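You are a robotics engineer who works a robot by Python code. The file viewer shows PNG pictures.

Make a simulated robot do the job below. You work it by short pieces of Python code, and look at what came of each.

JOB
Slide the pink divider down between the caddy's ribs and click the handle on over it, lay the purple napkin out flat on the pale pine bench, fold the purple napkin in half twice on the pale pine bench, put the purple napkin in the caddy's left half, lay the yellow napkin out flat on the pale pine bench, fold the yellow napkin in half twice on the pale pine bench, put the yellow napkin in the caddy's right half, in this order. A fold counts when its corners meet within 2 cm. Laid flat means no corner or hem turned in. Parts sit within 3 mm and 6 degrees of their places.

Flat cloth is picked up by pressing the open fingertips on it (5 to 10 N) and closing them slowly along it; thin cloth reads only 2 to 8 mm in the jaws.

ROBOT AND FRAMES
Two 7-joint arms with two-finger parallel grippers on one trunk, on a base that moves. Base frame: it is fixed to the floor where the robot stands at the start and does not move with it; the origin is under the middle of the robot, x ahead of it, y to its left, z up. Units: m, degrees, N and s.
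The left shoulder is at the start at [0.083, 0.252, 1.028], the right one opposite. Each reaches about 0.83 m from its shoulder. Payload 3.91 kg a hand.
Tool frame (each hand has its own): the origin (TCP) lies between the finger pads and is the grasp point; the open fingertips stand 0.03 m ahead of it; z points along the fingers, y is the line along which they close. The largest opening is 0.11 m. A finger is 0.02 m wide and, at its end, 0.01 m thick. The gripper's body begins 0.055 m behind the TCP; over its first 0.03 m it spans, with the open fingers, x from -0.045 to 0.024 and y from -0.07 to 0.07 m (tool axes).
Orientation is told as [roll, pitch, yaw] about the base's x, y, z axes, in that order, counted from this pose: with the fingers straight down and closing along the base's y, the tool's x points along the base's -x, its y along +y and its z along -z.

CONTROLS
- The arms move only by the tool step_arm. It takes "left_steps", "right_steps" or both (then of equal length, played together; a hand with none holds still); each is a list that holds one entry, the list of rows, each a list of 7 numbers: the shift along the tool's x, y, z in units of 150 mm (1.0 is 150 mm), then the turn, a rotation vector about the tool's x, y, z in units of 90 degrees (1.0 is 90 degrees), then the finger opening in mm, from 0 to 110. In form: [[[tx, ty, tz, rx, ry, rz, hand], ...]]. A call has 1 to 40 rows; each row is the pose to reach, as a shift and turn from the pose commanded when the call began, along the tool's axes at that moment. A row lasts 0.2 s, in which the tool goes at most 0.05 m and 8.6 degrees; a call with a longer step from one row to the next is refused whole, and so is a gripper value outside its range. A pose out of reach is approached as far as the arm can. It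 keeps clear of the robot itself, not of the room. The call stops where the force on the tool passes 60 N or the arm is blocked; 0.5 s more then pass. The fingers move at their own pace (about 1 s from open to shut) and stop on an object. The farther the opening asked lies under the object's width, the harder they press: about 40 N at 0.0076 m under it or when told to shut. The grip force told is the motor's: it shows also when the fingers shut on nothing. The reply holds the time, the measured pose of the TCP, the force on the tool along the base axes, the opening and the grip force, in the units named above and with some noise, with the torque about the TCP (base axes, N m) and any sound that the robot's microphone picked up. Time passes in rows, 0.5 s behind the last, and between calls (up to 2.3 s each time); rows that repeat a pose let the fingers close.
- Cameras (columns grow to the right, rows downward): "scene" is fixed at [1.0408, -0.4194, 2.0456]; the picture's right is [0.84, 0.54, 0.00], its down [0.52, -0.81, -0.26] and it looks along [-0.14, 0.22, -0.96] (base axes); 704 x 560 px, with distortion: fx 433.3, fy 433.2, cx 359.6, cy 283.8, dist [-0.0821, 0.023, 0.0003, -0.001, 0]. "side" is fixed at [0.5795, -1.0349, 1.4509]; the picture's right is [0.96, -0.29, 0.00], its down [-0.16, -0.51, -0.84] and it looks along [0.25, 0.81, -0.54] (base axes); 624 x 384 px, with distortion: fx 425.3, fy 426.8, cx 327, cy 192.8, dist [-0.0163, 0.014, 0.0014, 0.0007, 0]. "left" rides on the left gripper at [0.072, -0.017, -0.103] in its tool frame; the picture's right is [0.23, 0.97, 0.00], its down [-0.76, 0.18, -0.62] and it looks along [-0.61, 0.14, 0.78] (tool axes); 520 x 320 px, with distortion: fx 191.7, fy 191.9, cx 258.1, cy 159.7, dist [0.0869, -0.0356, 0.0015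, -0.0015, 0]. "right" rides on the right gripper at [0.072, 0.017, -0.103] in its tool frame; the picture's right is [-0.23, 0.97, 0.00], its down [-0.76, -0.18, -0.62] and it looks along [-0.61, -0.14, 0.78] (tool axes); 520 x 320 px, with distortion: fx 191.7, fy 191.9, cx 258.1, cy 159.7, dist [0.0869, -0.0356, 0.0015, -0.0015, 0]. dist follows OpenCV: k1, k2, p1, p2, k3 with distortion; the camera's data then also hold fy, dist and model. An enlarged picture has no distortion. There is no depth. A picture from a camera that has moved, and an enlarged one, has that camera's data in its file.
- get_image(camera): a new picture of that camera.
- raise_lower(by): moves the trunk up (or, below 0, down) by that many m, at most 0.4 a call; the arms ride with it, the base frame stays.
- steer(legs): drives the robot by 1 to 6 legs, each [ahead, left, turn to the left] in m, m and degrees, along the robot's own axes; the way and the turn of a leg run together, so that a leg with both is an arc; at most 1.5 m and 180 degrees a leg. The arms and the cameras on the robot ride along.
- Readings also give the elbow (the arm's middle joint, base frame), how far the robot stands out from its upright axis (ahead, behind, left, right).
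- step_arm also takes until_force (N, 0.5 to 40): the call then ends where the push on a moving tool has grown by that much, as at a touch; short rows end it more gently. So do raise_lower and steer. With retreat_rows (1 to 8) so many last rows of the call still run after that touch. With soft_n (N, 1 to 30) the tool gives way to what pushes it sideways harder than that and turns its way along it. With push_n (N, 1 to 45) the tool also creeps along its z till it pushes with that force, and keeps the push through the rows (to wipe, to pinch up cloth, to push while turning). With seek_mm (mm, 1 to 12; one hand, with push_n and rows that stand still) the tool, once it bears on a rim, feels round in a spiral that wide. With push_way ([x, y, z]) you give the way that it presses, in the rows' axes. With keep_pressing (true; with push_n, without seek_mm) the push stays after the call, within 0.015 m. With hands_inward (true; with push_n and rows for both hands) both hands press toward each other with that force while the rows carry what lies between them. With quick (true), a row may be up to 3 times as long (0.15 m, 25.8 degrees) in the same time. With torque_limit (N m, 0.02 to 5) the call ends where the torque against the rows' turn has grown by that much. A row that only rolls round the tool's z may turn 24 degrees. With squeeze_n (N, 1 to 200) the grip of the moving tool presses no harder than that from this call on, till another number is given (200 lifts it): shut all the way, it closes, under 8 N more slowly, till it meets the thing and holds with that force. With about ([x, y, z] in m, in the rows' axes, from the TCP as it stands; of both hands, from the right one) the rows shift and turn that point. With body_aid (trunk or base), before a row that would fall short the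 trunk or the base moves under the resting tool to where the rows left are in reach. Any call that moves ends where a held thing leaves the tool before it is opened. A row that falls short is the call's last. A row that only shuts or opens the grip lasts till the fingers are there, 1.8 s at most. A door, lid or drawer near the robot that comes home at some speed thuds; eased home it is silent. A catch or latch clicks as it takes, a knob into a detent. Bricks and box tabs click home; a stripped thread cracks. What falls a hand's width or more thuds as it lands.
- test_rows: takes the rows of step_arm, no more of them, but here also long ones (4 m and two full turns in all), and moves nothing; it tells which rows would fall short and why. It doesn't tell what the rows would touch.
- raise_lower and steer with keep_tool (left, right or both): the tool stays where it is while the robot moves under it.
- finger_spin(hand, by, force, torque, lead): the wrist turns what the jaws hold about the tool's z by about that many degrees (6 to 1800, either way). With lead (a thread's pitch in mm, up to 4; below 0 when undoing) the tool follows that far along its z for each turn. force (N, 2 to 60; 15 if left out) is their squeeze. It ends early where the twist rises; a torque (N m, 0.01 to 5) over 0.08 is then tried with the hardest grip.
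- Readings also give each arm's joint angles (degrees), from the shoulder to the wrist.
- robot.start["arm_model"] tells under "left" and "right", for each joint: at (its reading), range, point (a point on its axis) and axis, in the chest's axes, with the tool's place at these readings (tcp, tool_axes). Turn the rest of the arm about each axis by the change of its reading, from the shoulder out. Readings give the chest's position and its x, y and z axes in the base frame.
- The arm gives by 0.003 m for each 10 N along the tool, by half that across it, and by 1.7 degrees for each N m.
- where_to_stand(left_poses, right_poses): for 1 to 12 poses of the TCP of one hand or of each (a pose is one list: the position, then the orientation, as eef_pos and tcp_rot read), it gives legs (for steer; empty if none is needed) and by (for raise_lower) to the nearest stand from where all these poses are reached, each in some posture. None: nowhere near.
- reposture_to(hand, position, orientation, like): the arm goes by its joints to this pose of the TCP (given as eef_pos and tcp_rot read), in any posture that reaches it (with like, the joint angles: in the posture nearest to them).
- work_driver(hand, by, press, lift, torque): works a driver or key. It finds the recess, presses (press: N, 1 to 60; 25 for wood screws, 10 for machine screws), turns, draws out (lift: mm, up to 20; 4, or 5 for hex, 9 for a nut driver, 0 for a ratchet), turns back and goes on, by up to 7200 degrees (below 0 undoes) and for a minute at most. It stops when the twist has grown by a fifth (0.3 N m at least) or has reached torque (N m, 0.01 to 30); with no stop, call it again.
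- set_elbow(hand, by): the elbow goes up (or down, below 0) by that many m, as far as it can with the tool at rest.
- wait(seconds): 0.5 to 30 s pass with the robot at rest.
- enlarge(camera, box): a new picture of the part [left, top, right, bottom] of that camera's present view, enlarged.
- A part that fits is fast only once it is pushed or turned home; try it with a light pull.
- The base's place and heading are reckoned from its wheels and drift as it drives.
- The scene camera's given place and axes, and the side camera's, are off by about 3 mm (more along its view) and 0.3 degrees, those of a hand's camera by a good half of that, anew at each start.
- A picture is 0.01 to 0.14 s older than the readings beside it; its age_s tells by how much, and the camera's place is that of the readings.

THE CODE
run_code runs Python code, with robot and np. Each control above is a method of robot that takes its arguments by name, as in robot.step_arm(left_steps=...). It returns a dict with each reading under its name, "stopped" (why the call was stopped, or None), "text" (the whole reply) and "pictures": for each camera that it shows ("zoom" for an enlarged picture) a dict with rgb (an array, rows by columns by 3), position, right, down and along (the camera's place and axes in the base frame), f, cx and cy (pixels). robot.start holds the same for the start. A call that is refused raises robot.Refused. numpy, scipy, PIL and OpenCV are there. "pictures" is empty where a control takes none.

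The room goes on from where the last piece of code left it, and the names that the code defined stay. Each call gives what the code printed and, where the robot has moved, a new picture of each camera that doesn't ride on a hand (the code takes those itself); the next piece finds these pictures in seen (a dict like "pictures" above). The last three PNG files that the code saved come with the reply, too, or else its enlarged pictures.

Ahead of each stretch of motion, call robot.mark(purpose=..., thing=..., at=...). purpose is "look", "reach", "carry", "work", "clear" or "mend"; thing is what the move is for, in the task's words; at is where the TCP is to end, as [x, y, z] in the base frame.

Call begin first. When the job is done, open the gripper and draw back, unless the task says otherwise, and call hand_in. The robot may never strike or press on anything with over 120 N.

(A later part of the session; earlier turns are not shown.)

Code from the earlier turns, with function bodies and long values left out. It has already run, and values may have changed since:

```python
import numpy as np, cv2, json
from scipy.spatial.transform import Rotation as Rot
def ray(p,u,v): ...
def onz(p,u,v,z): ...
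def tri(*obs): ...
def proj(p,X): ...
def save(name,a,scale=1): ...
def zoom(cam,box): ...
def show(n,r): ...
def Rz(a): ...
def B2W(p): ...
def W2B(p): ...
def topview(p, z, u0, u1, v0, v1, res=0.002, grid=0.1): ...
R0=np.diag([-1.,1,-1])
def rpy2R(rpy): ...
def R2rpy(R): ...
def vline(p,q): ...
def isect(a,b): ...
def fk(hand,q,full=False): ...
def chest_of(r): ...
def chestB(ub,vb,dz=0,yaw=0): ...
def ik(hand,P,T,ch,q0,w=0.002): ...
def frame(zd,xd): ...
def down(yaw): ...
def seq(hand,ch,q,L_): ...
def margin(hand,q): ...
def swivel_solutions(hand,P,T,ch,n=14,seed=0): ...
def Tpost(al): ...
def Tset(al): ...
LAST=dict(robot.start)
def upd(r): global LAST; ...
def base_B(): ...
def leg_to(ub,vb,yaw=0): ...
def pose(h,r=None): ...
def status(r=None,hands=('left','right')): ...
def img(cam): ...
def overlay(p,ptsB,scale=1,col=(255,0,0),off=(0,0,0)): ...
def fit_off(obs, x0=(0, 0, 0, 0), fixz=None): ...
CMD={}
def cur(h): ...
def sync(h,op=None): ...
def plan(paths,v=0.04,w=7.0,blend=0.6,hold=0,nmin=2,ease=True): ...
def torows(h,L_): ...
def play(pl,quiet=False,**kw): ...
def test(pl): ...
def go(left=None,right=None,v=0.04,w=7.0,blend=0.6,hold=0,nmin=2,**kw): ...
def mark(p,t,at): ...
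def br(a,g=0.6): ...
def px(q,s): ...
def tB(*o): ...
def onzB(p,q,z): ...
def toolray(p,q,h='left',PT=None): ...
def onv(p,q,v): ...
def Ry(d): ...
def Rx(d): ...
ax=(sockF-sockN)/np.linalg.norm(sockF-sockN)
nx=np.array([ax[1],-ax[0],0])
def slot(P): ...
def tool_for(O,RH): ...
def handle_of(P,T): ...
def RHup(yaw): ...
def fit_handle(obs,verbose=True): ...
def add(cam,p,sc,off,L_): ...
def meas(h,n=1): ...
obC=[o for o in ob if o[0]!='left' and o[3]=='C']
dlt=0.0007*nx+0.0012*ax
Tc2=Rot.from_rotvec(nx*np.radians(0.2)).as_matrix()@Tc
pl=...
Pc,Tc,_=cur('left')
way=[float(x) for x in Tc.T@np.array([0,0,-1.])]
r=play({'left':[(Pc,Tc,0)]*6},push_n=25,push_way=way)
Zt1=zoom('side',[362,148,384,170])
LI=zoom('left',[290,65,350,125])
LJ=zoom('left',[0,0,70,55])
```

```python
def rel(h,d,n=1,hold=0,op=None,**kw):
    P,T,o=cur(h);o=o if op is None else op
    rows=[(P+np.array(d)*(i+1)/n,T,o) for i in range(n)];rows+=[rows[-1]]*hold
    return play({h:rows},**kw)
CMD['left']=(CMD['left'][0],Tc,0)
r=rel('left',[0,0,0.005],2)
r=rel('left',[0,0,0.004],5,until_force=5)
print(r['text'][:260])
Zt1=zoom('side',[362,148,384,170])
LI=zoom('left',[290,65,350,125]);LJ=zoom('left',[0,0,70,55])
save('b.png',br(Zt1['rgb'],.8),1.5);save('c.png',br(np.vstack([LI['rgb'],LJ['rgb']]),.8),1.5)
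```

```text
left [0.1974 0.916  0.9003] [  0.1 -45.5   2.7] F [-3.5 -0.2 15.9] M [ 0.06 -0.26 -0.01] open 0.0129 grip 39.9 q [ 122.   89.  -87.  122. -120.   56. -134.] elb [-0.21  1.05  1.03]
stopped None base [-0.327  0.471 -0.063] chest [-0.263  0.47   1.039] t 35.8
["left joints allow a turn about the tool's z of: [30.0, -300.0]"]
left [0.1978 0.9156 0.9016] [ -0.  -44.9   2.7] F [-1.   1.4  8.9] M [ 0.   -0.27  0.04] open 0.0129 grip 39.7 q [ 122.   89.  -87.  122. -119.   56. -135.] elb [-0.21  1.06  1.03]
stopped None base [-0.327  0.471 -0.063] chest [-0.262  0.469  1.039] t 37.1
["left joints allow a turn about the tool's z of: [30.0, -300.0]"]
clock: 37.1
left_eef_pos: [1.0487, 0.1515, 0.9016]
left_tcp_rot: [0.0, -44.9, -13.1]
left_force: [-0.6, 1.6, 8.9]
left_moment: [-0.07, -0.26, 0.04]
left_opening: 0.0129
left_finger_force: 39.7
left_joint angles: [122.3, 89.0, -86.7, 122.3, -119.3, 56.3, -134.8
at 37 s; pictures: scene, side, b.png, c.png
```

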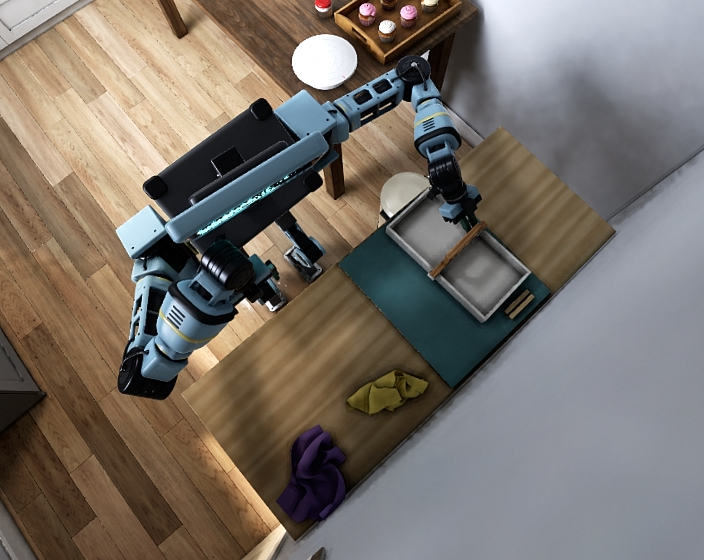

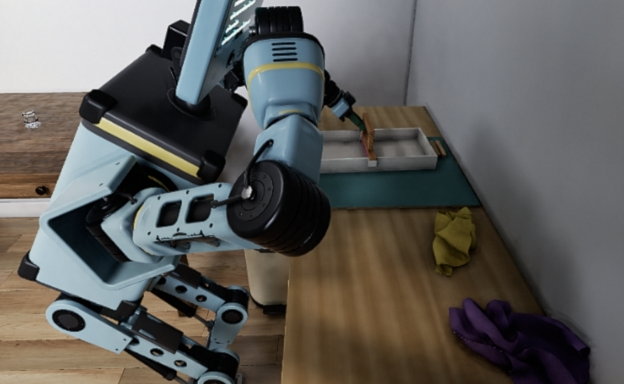

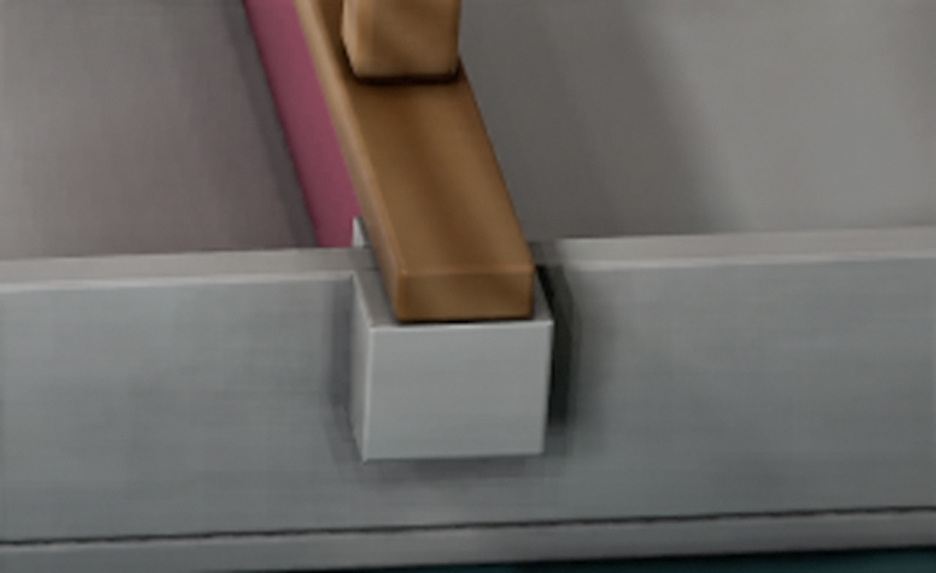

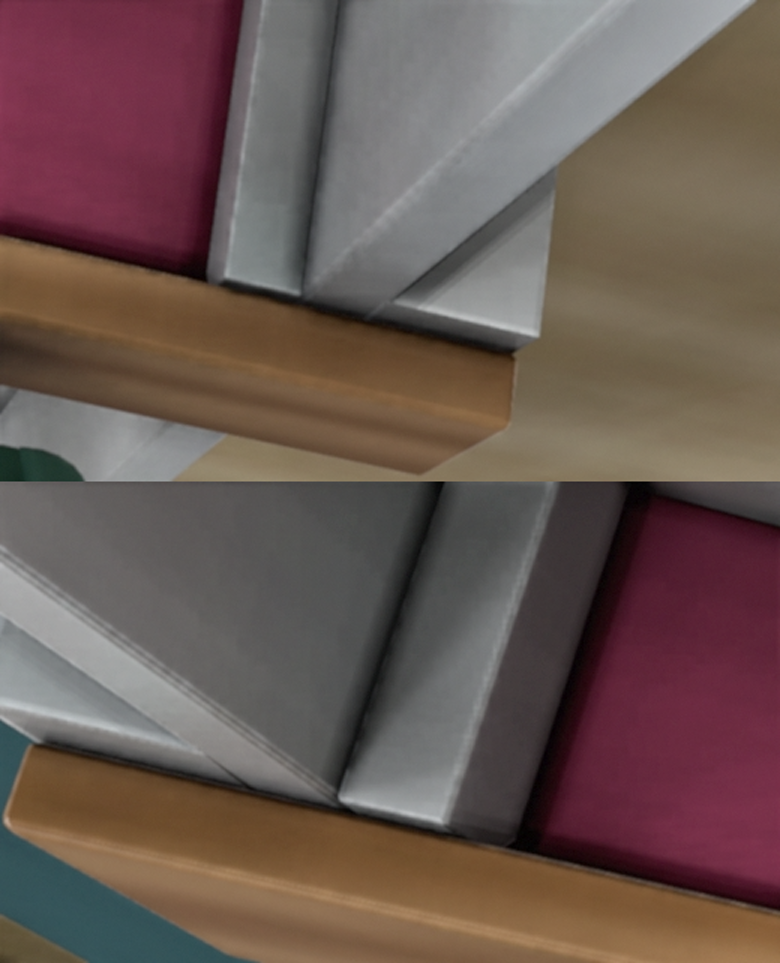

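```python
r=rel('left',[0,0,0.0085],4,hold=2)
print(r['text'][:260])
Zt1=zoom('side',[362,148,384,170])
LI=zoom('left',[290,65,350,125]);LJ=zoom('left',[0,0,70,55])
save('b.png',br(Zt1['rgb'],.8),1.5);save('c.png',br(np.vstack([LI['rgb'],LJ['rgb']]),.8),1.5)
```

```text
left [0.198  0.914  0.9037] [  0.2 -44.    2.6] F [-0.1  1.  -1.1] M [ 0.06 -0.   -0.01] open 0.0129 grip 39.8 q [ 123.   88.  -86.  122. -118.   58. -136.] elb [-0.21  1.06  1.03]
stopped None base [-0.327  0.471 -0.063] chest [-0.262  0.47   1.039] t 38.4
["left joints allow a turn about the tool's z of: [30.0, -300.0]"]
clock: 38.4
left_eef_pos: [1.0485, 0.1499, 0.9037]
left_tcp_rot: [0.2, -44.0, -13.2]
left_force: [0.2, 1.0, -1.1]
left_mean force: [0.81, -0.01, -1.04]
left_moment: [0.06, -0.02, -0.01]
left_opening: 0.0129
left_finger_force: 39.8
left_joint angles: [122.7, 88
at 38 s; pictures: scene, side, b.png, c.png
```

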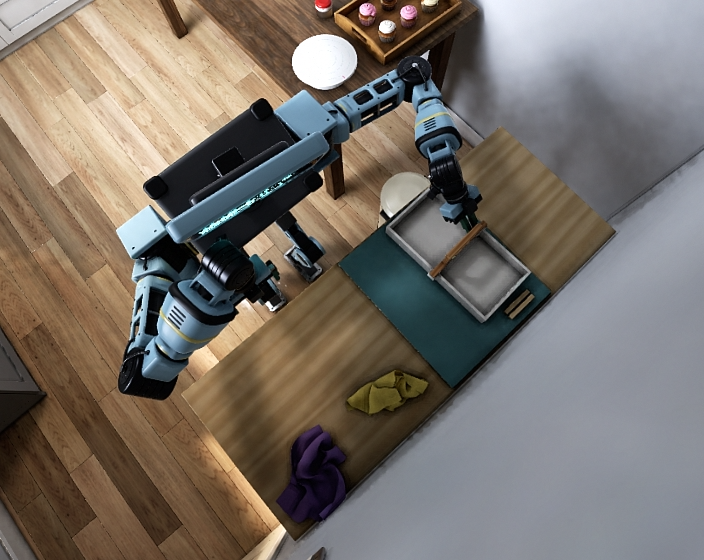

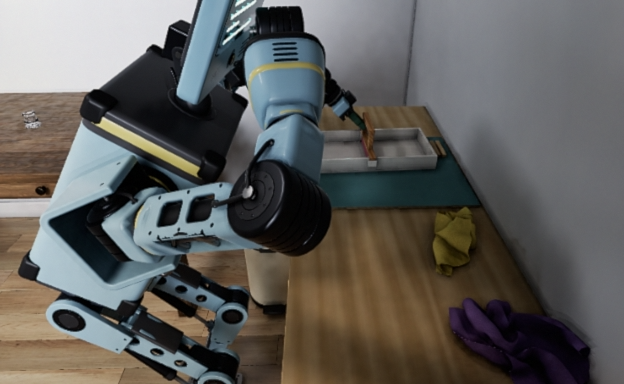

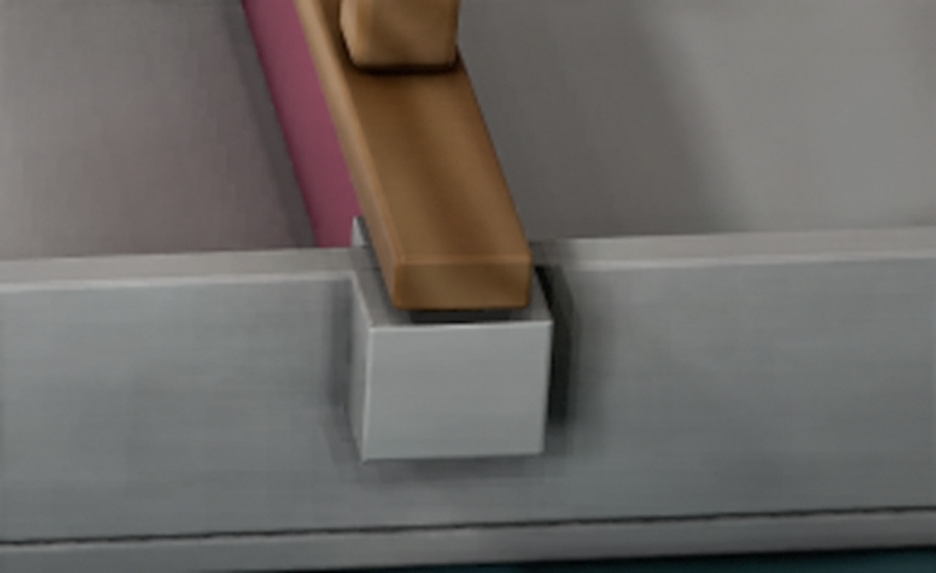

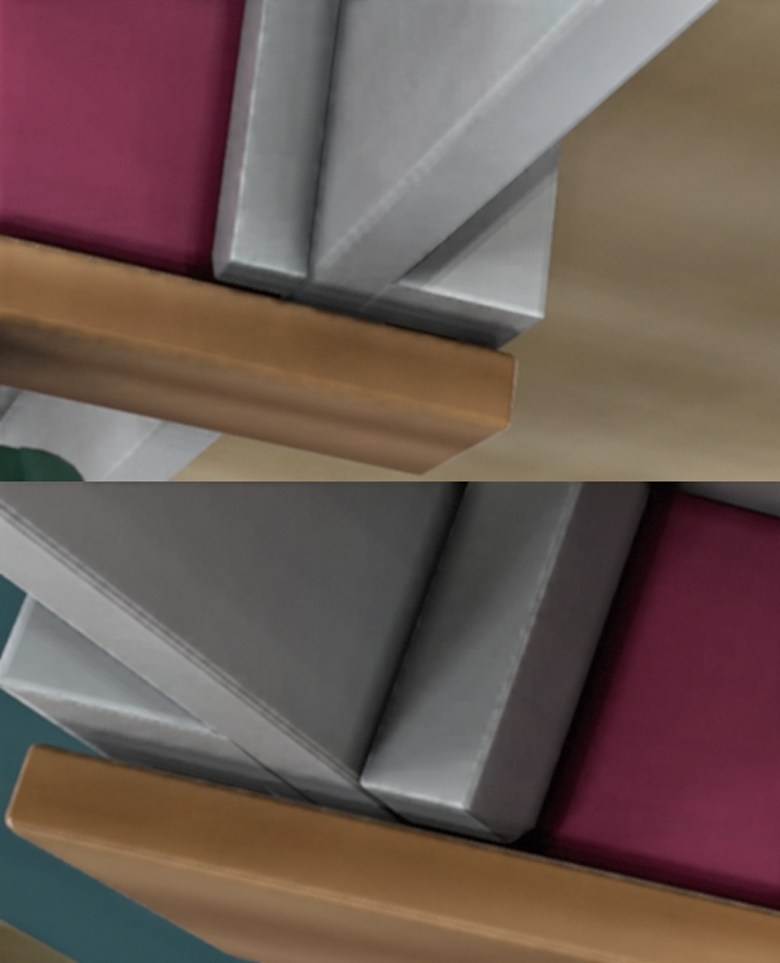

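```python
mark('work','handle',pose('left')[0])
r=rel('left',[0,0,0.0115],5,until_force=3.5)
print(r['text'][:200])
Zt1=zoom('side',[362,148,384,170])
LI=zoom('left',[290,65,350,125]);LJ=zoom('left',[0,0,70,55])
save('b.png',br(Zt1['rgb'],.8),2);save('c.png',br(np.vstack([LI['rgb'],LJ['rgb']]),.8),2)
```

```text
left [0.1986 0.9151 0.917 ] [  0.1 -44.    2.6] F [ 0.3 -0.2 -0.5] M [ 0.04  0.02 -0.02] open 0.0129 grip 40.0 q [ 124.   88.  -84.  122. -116.   60. -137.] elb [-0.2   1.05  1.03]
stopped None base [-0.327  0.471 -0.063] chest [-0.262  0.47   1.039] t 39.8
["left joints allow a turn about the tool's z of: [30.0, -300.0]"]
clock: 39.8
left_eef_pos: [1.0493, 0.1508, 0.917]
left_tcp_rot: [0.1, -44.0, -13.2]
left_force: [0.2, -0.3, -0.5]
left_moment: [0.04, 0.01, -0.02]
left_opening: 0.0129
left_finger_force: 40.0
left_joi
at 40 s; pictures: scene, side, b.png, c.png
```

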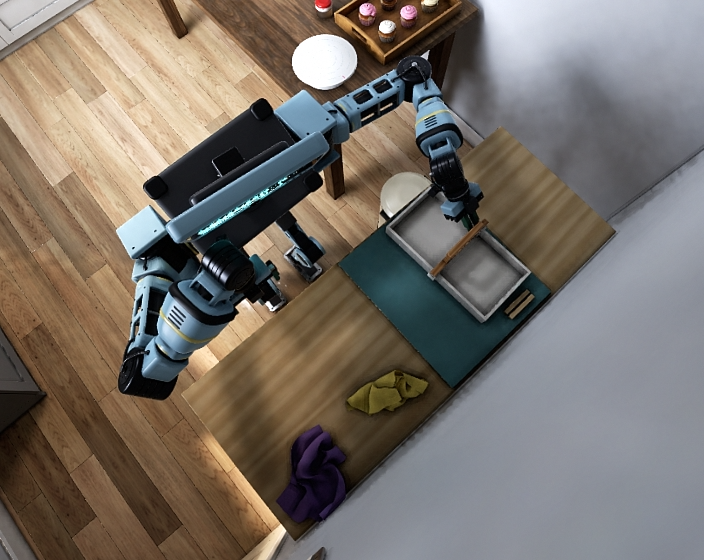

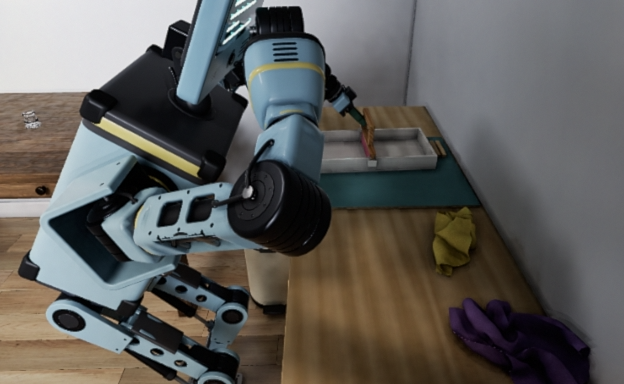

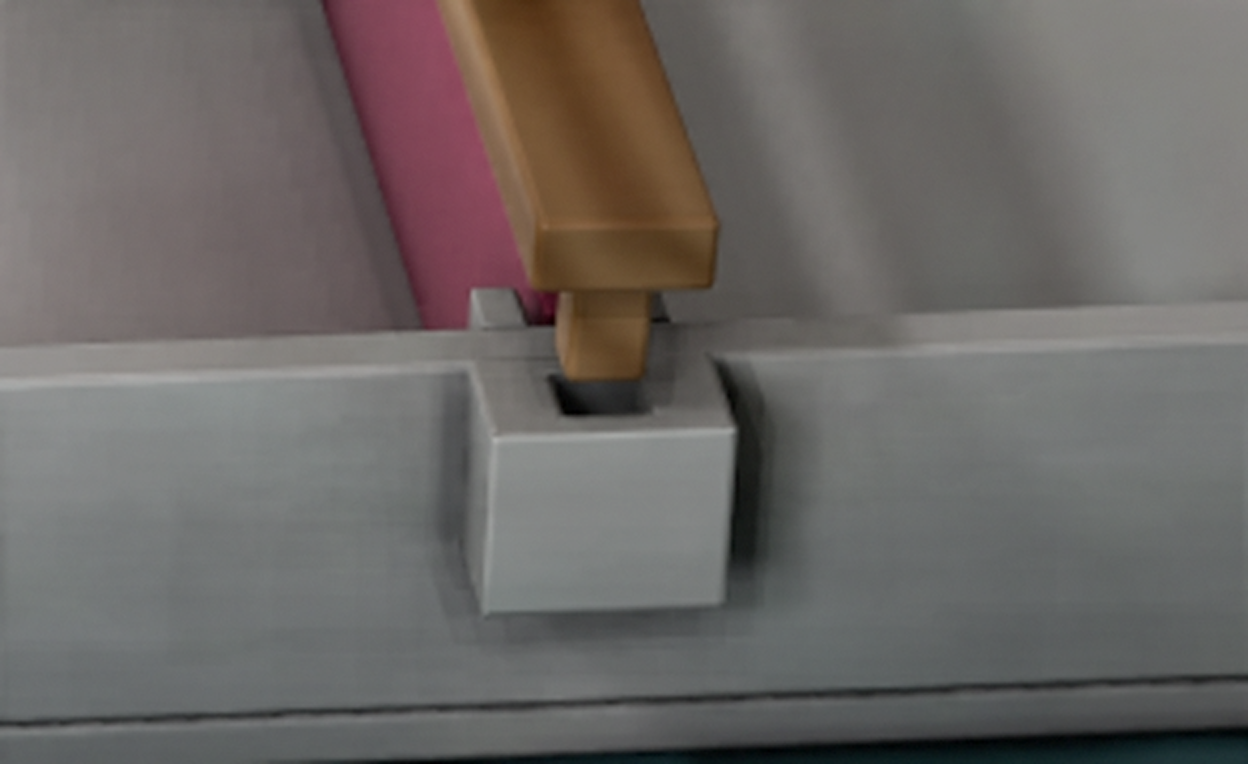

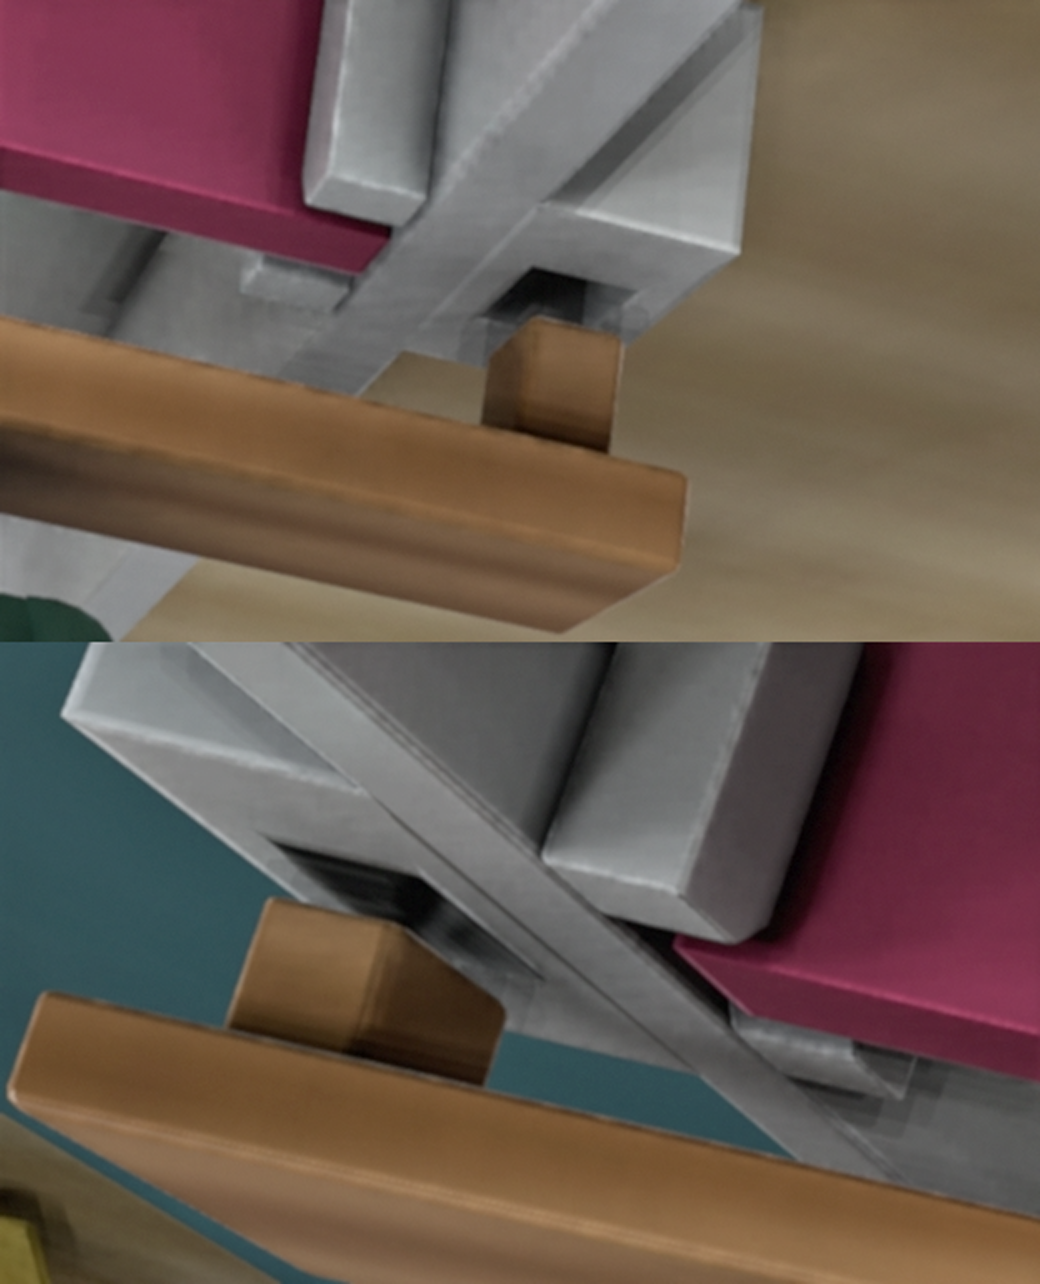

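```python
Zs1=zoom('scene',[424,262,446,284]);Zs2=zoom('scene',[470,212,492,234]);Zt2=zoom('side',[345,105,400,170])
save('a.png',br(np.hstack([Zs1['rgb'],Zs2['rgb']]),.8));save('b.png',br(Zt2['rgb'],.8),2)
ob=list(obC)
add('side',Zt1,2,(0,0),[((538,228),'H','-bw,-bl,bt'),((719,221),'H','bw,-bl,bt'),((532,291),'H','-bw,-bl,0'),((714,287),'H','bw,-bl,0'),((566,381),'H','-pw,-s-pw,-pl'),((645,378),'H','pw,-s-pw,-pl')])
add('left',LI,2,(0,0),[((535,267),'C','-h,s-h,0'),((637,291),'C','-h,s+h,0'),((480,316),'C','h,s-h,0'),((740,254),'C','-w,yo,0'),((543,204),'C','-w,yi,0'),((402,351),'C','w,yi,0'),((537,316),'H','-pw,s-pw,-pl'),((626,336),'H','-pw,s+pw,-pl'),((492,357),'H','pw,s-pw,-pl'),((690,478),'H','-bw,bl,0'),((680,568),'H','-bw,bl,bt'),((561,633),'H','bw,bl,bt')])
add('left',LJ,2,(0,642),[((265,837),'C','-h,-s-h,0'),((420,875),'C','-h,-s+h,0'),((544,979),'C','h,-s+h,0'),((62,714),'C','-w,-yo,0'),((364,792),'C','-w,-yi,0'),((699,1071),'C','w,-yi,0'),((270,897),'H','-pw,-s-pw,-pl'),((397,924),'H','-pw,-s+pw,-pl'),((508,1014),'H','pw,-s+pw,-pl'),((44,991),'H','-bw,-bl,0'),((6,1096),'H','-bw,-bl,bt')])
xh3=fit_handle(ob)
```

```text
handle mm [-0.0725  0.0524 15.6645] +- [0.3744 0.2255 0.2727] rot deg [0.0709 1.2144 0.0412] +- [0.1107 0.5446 0.1945]
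{'s': np.float64(109.1), 'h': np.float64(4.4), 'w': np.float64(11.8), 'yo': np.float64(116.82), 'yi': np.float64(101.36), 'pw': np.float64(3.69), 'pl': np.float64(12.05), 'bl': np.float64(116.48), 'bw': np.float64(8.8), 'bt': np.float64(7.01)}
peg tip - hole mm [-0.2509  0.0673  3.4843]
peg tip - hole mm [-0.4048  0.0671  3.756 ]
left [ 2.46   -8.1286 -5.5401] [-0.1326  0.0946 -0.0104]
scene [-0.0654  0.1025  0.1185] [ 0.0817  0.017  -0.0501]
side [ 2.3922 -4.1631  0.9328] [ 0.3588 -0.0521  0.3116]
res [0.06 0.24 0.17 0.3  0.2  0.1  0.07 0.1  0.1  0.31 0.17 0.4  0.05 0.15 0.22 0.19 0.2  0.06 0.16 0.23 0.28 0.12 0.16 0.11 0.34 0.15 0.14 0.34 0.11 0.17 0.23
 0.27 0.07 0.17 0.07 0.16 0.05 0.07 0.08 0.03 0.23 0.18 0.1  0.15 0.13 0.15 0.19 0.1  0.1 ]
at 40 s; pictures: a.png, b.png
```

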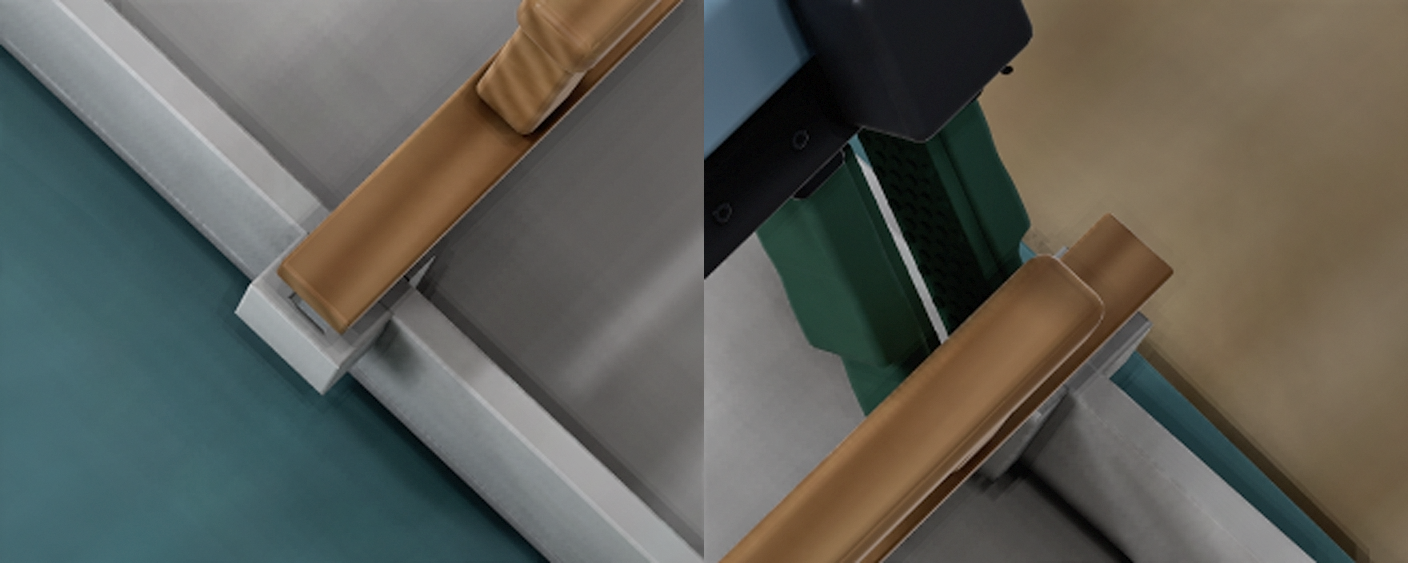

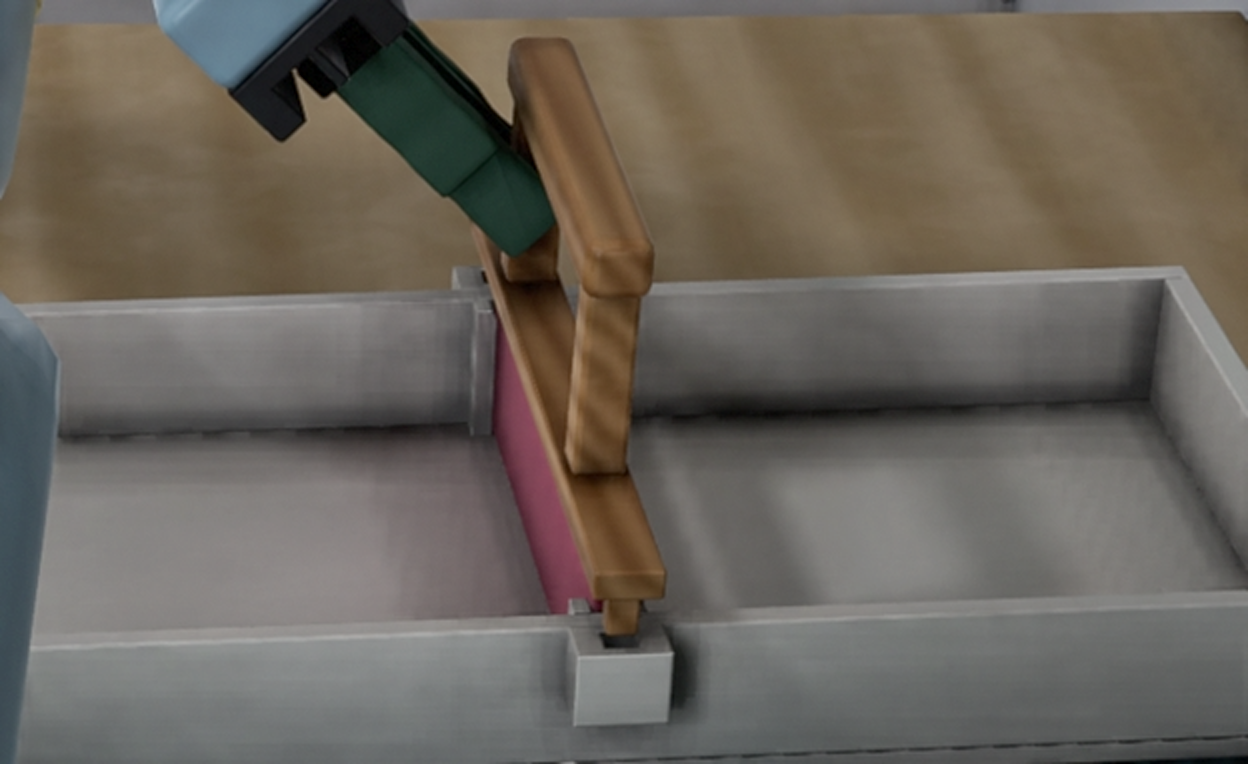

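```python
mark('carry','handle',pose('left')[0]-[0,0,0.0155])
P,T,o=cur('left')
pl={'left':[(P+0.0003*nx+[0,0,-0.0025*i],T,0) for i in range(1,10)]}
r=play(pl,until_force=7)
Zt1=zoom('side',[362,148,384,170])
LI=zoom('left',[290,65,350,125]);LJ=zoom('left',[0,0,70,55])
save('b.png',br(Zt1['rgb'],.8),1.5);save('c.png',br(np.vstack([LI['rgb'],LJ['rgb']]),.8),1.5)
```

```text
left [0.1988 0.9161 0.9133] [  0.1 -44.2   2.6] F [-0.1 -0.8 -0.8] M [ 0.03  0.03 -0.01] open 0.0129 grip 39.6 q [ 123.   88.  -84.  122. -117.   59. -136.] elb [-0.2   1.05  1.03]
stopped stopped in row 5 (left hand): the force on the tool changed by as much as was asked; the commanded pose now lies on the row's line, as far along as the tool got base [-0.327  0.471 -0.063] chest [-0.262  0.47   1.039] t 41.2
["left joints allow a turn about the tool's z of: [30.0, -300.0]", "stopped in row 5 (left hand): the force on the tool changed by as much as was asked; the commanded pose now lies on the row's line, as far along as the tool got"]
at 41 s; pictures: scene, side, b.png, c.png
```

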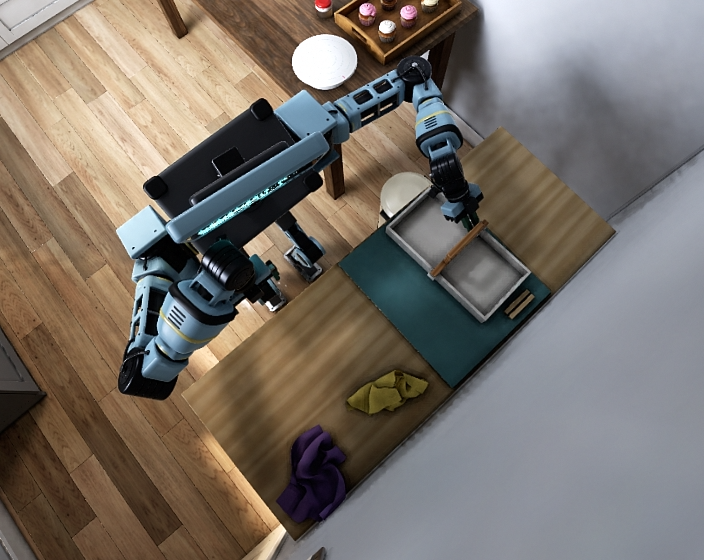

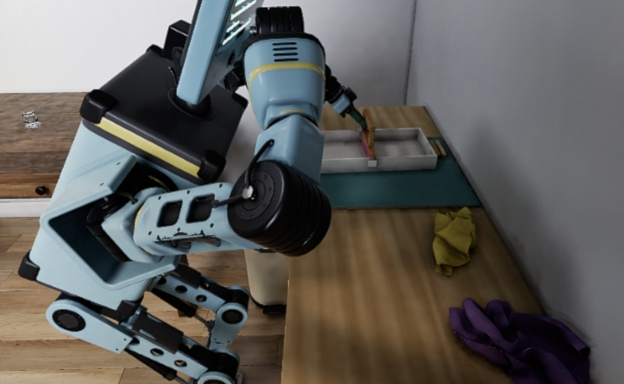

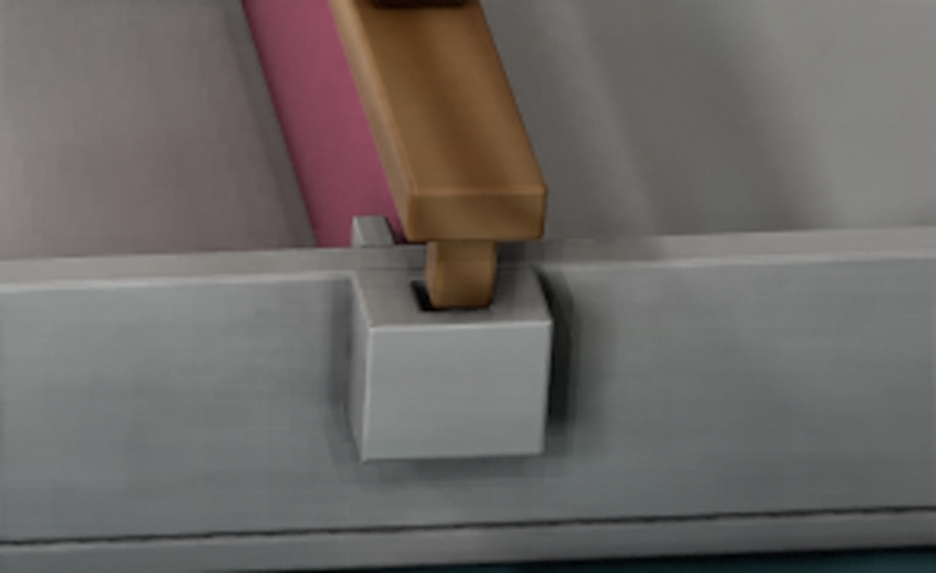

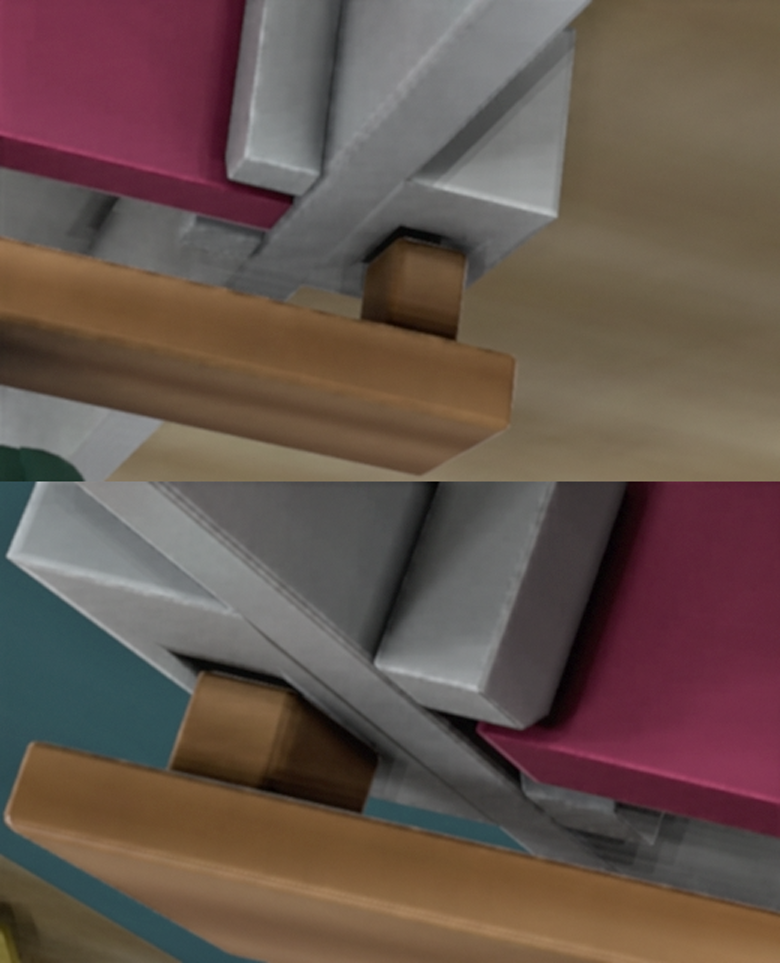

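```python
P,T,o=cur('left')
d=-0.0011*nx
pl={'left':[(P+d*0.6+[0,0,0.0008],T,0),(P+d+[0,0,0.0005],T,0)]+[(P+d+[0,0,-0.002*i],T,0) for i in range(1,10)]}
r=play(pl,until_force=7)
Zt1=zoom('side',[362,148,384,170])
LI=zoom('left',[290,65,350,125]);LJ=zoom('left',[0,0,70,55])
save('b.png',br(Zt1['rgb'],.8),1.5);save('c.png',br(np.vstack([LI['rgb'],LJ['rgb']]),.8),1.5)
```

```text
left [0.1972 0.9158 0.9026] [ -0.  -44.4   2.7] F [-1.1  0.4  0.9] M [ 0.02 -0.01 -0.04] open 0.0128 grip 40.3 q [ 121.   89.  -85.  122. -119.   57. -135.] elb [-0.21  1.06  1.03]
stopped stopped in row 11 (left hand): the force on the tool changed by as much as was asked; the commanded pose now lies on the row's line, as far along as the tool got base [-0.327  0.471 -0.063] chest [-0.262  0.47   1.039] t 43.9
["left joints allow a turn about the tool's z of: [30.0, -300.0]", "stopped in row 11 (left hand): the force on the tool changed by as much as was asked; the commanded pose now lies on the row's line, as far along as the tool got"]
at 44 s; pictures: scene, side, b.png, c.png
```

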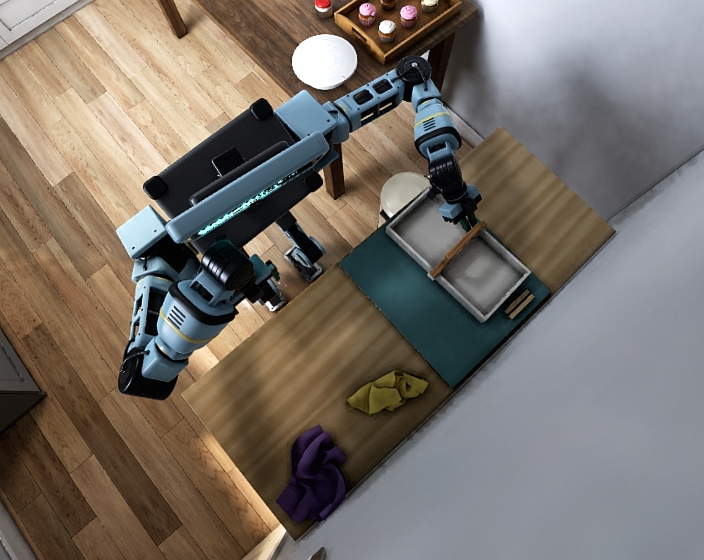

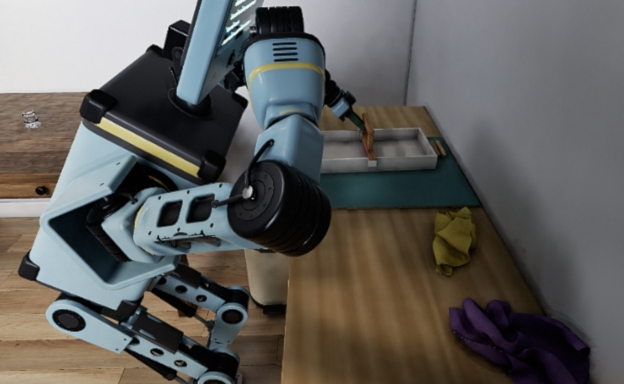

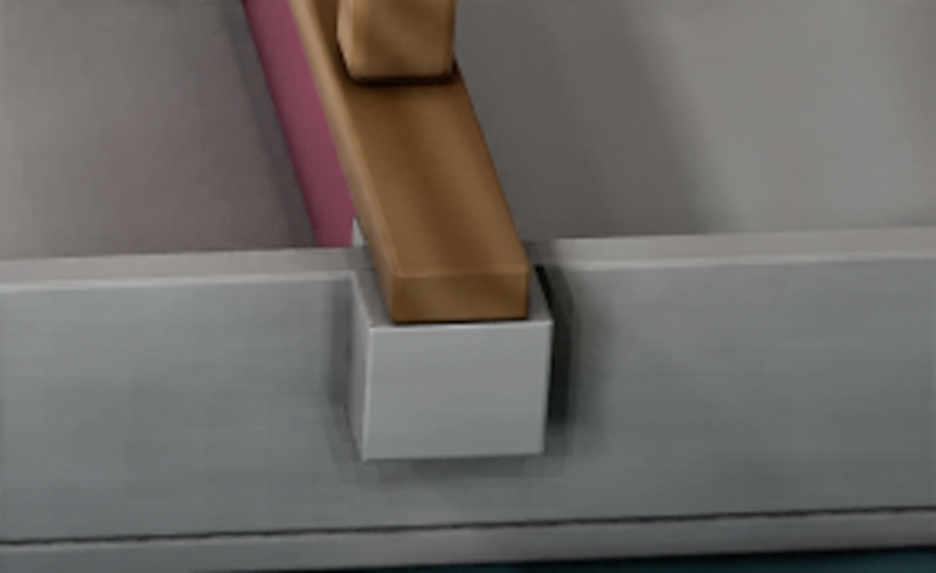

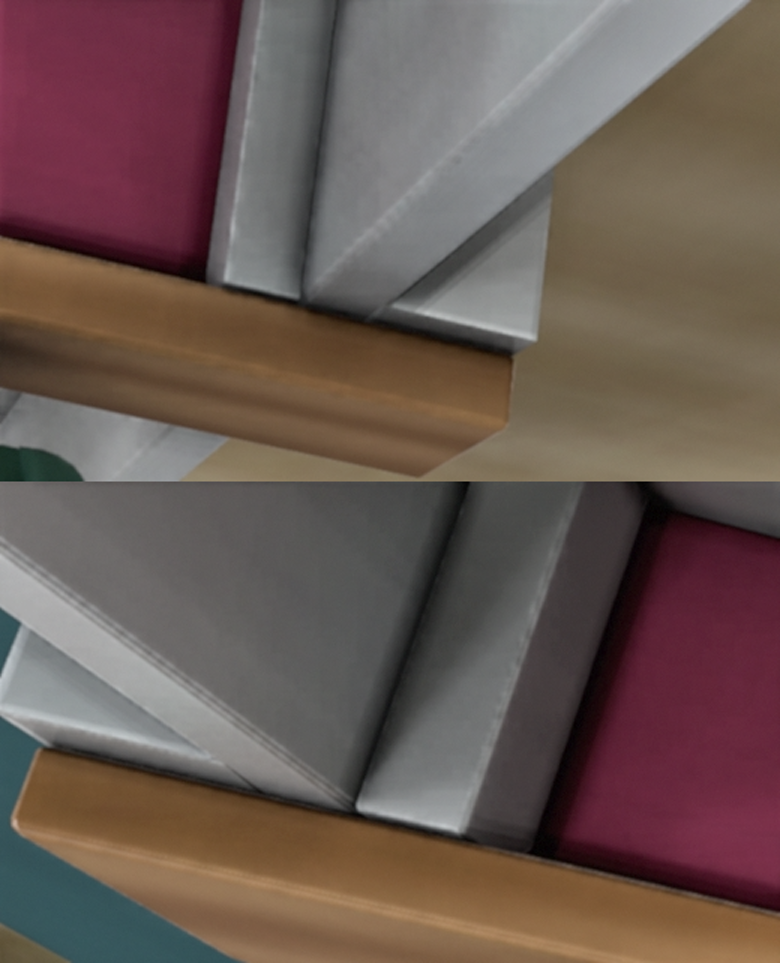

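```python
P,T,o=cur('left');dz=T[:,2]
Hc=np.array([0.2205,0.8575,0.935])
pl=plan({'left':[(P-0.003*dz,T,42),(P-0.04*dz,T,42),([0.185,0.875,0.985],Rz(np.radians(60))@Ry(-12)@R0,42),(Hc+[0,0,0.042],down(92.7),42),(Hc+[0,0,0.012],down(92.7),42)]},v=[0.002,0.025,0.04,0.03,0.02],blend=0.5);test(pl)
for Pq,Tq,_ in pl['left']:
    c=np.array([Pq+Tq@[x,y,0.03] for x in(-.01,.01) for y in (-.031,-.021,.021,.031)]);X=(c-Hc)@nx
    print(np.round(Pq,3),'tip X',np.round([X.min(),X.max()],3),'z',c[:,2].min().round(3))
```

```text
21 rows: every row is in reach
[0.197 0.916 0.903] tip X [-0.007  0.007] z 0.875
[0.195 0.916 0.905] tip X [-0.009  0.006] z 0.876
[0.186 0.915 0.914] tip X [-0.018 -0.003] z 0.885
[0.173 0.914 0.929] tip X [-0.032 -0.016] z 0.9
[0.171 0.91  0.937] tip X [-0.038 -0.017] z 0.907
[0.173 0.906 0.942] tip X [-0.041 -0.013] z 0.911
[0.174 0.902 0.948] tip X [-0.045 -0.01 ] z 0.916
[0.176 0.898 0.954] tip X [-0.048 -0.008] z 0.921
[0.178 0.894 0.96 ] tip X [-0.051 -0.005] z 0.926
[0.179 0.889 0.965] tip X [-0.054 -0.003] z 0.932
[0.181 0.885 0.971] tip X [-0.057 -0.002] z 0.938
[0.183 0.881 0.977] tip X [-0.06  -0.001] z 0.944
[0.185 0.877 0.982] tip X [-0.061  0.   ] z 0.95
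[0.189 0.873 0.984] tip X [-0.06   0.004] z 0.952
[0.196 0.87  0.983] tip X [-0.054  0.01 ] z 0.951
[0.203 0.866 0.981] tip X [-0.048  0.017] z 0.95
[0.21  0.863 0.979] tip X [-0.042  0.023] z 0.948
[0.217 0.859 0.977] tip X [-0.035  0.028] z 0.947
[0.22  0.858 0.966] tip X [-0.031  0.031] z 0.936
[0.22  0.858 0.952] tip X [-0.031  0.031] z 0.922
[0.22  0.858 0.947] tip X [-0.031  0.031] z 0.917
at 44 s; pictures: scene, side
```

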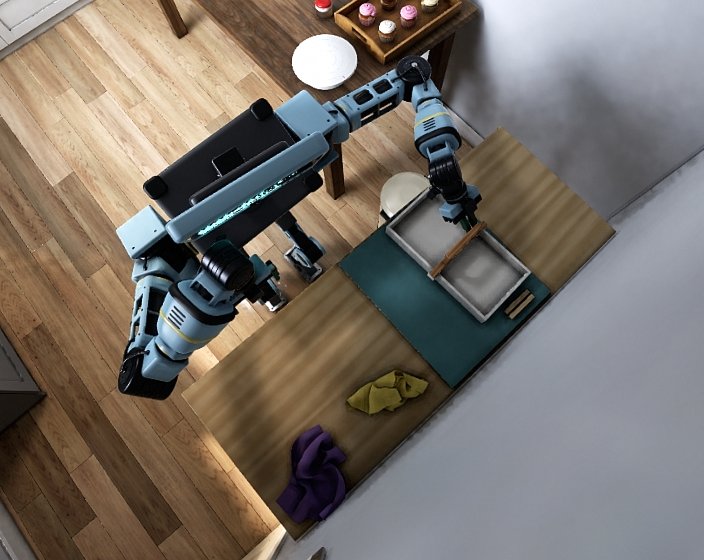

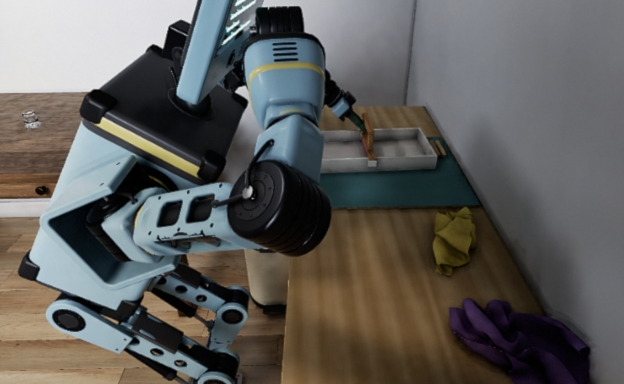

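```python
pl=plan({'left':[(P-0.003*dz,T,42),(P-0.062*dz,T,42),([0.175,0.875,0.99],Rz(np.radians(60))@Ry(-12)@R0,42),(Hc+[0,0,0.042],down(92.7),42),(Hc+[0,0,0.012],down(92.7),42)]},v=[0.0012,0.03,0.04,0.03,0.02],blend=0.5)
bad=0
for Pq,Tq,_ in pl['left'][4:-3]:
    c=np.array([Pq+Tq@[x,y,0.03] for x in(-.01,.01) for y in (-.031,-.021,.021,.031)]);X=(c-Hc)@nx
    if X.max()>-0.016 and c[:,2].min()<0.932: bad+=1;print(np.round(Pq,3),'tip X',np.round([X.min(),X.max()],3),'z',c[:,2].min().round(3))
if bad==0:
    mark('reach','handle',Hc)
    r=play(pl)
    LH=zoom('left',[190,40,330,190]);save('c.png',br(LH['rgb']),2)
    Zt2=zoom('side',[340,80,400,170]);save('b.png',br(Zt2['rgb'],.8),2)
```

```text
left [0.2218 0.8575 0.9458] [ 0.3 -0.2 92.9] F [-0.  -0.9 -0.1] M [-0.   -0.03  0.01] open 0.0418 grip 0.1 q [132.  58. -84.  89. -86. 104. -56.] elb [-0.05  0.99  1.06]
stopped None base [-0.327  0.471 -0.063] chest [-0.262  0.47   1.041] t 49.1
["left joints allow a turn about the tool's z of: [110.0, -230.0]"]
at 49 s; pictures: scene, side, c.png, b.png
```

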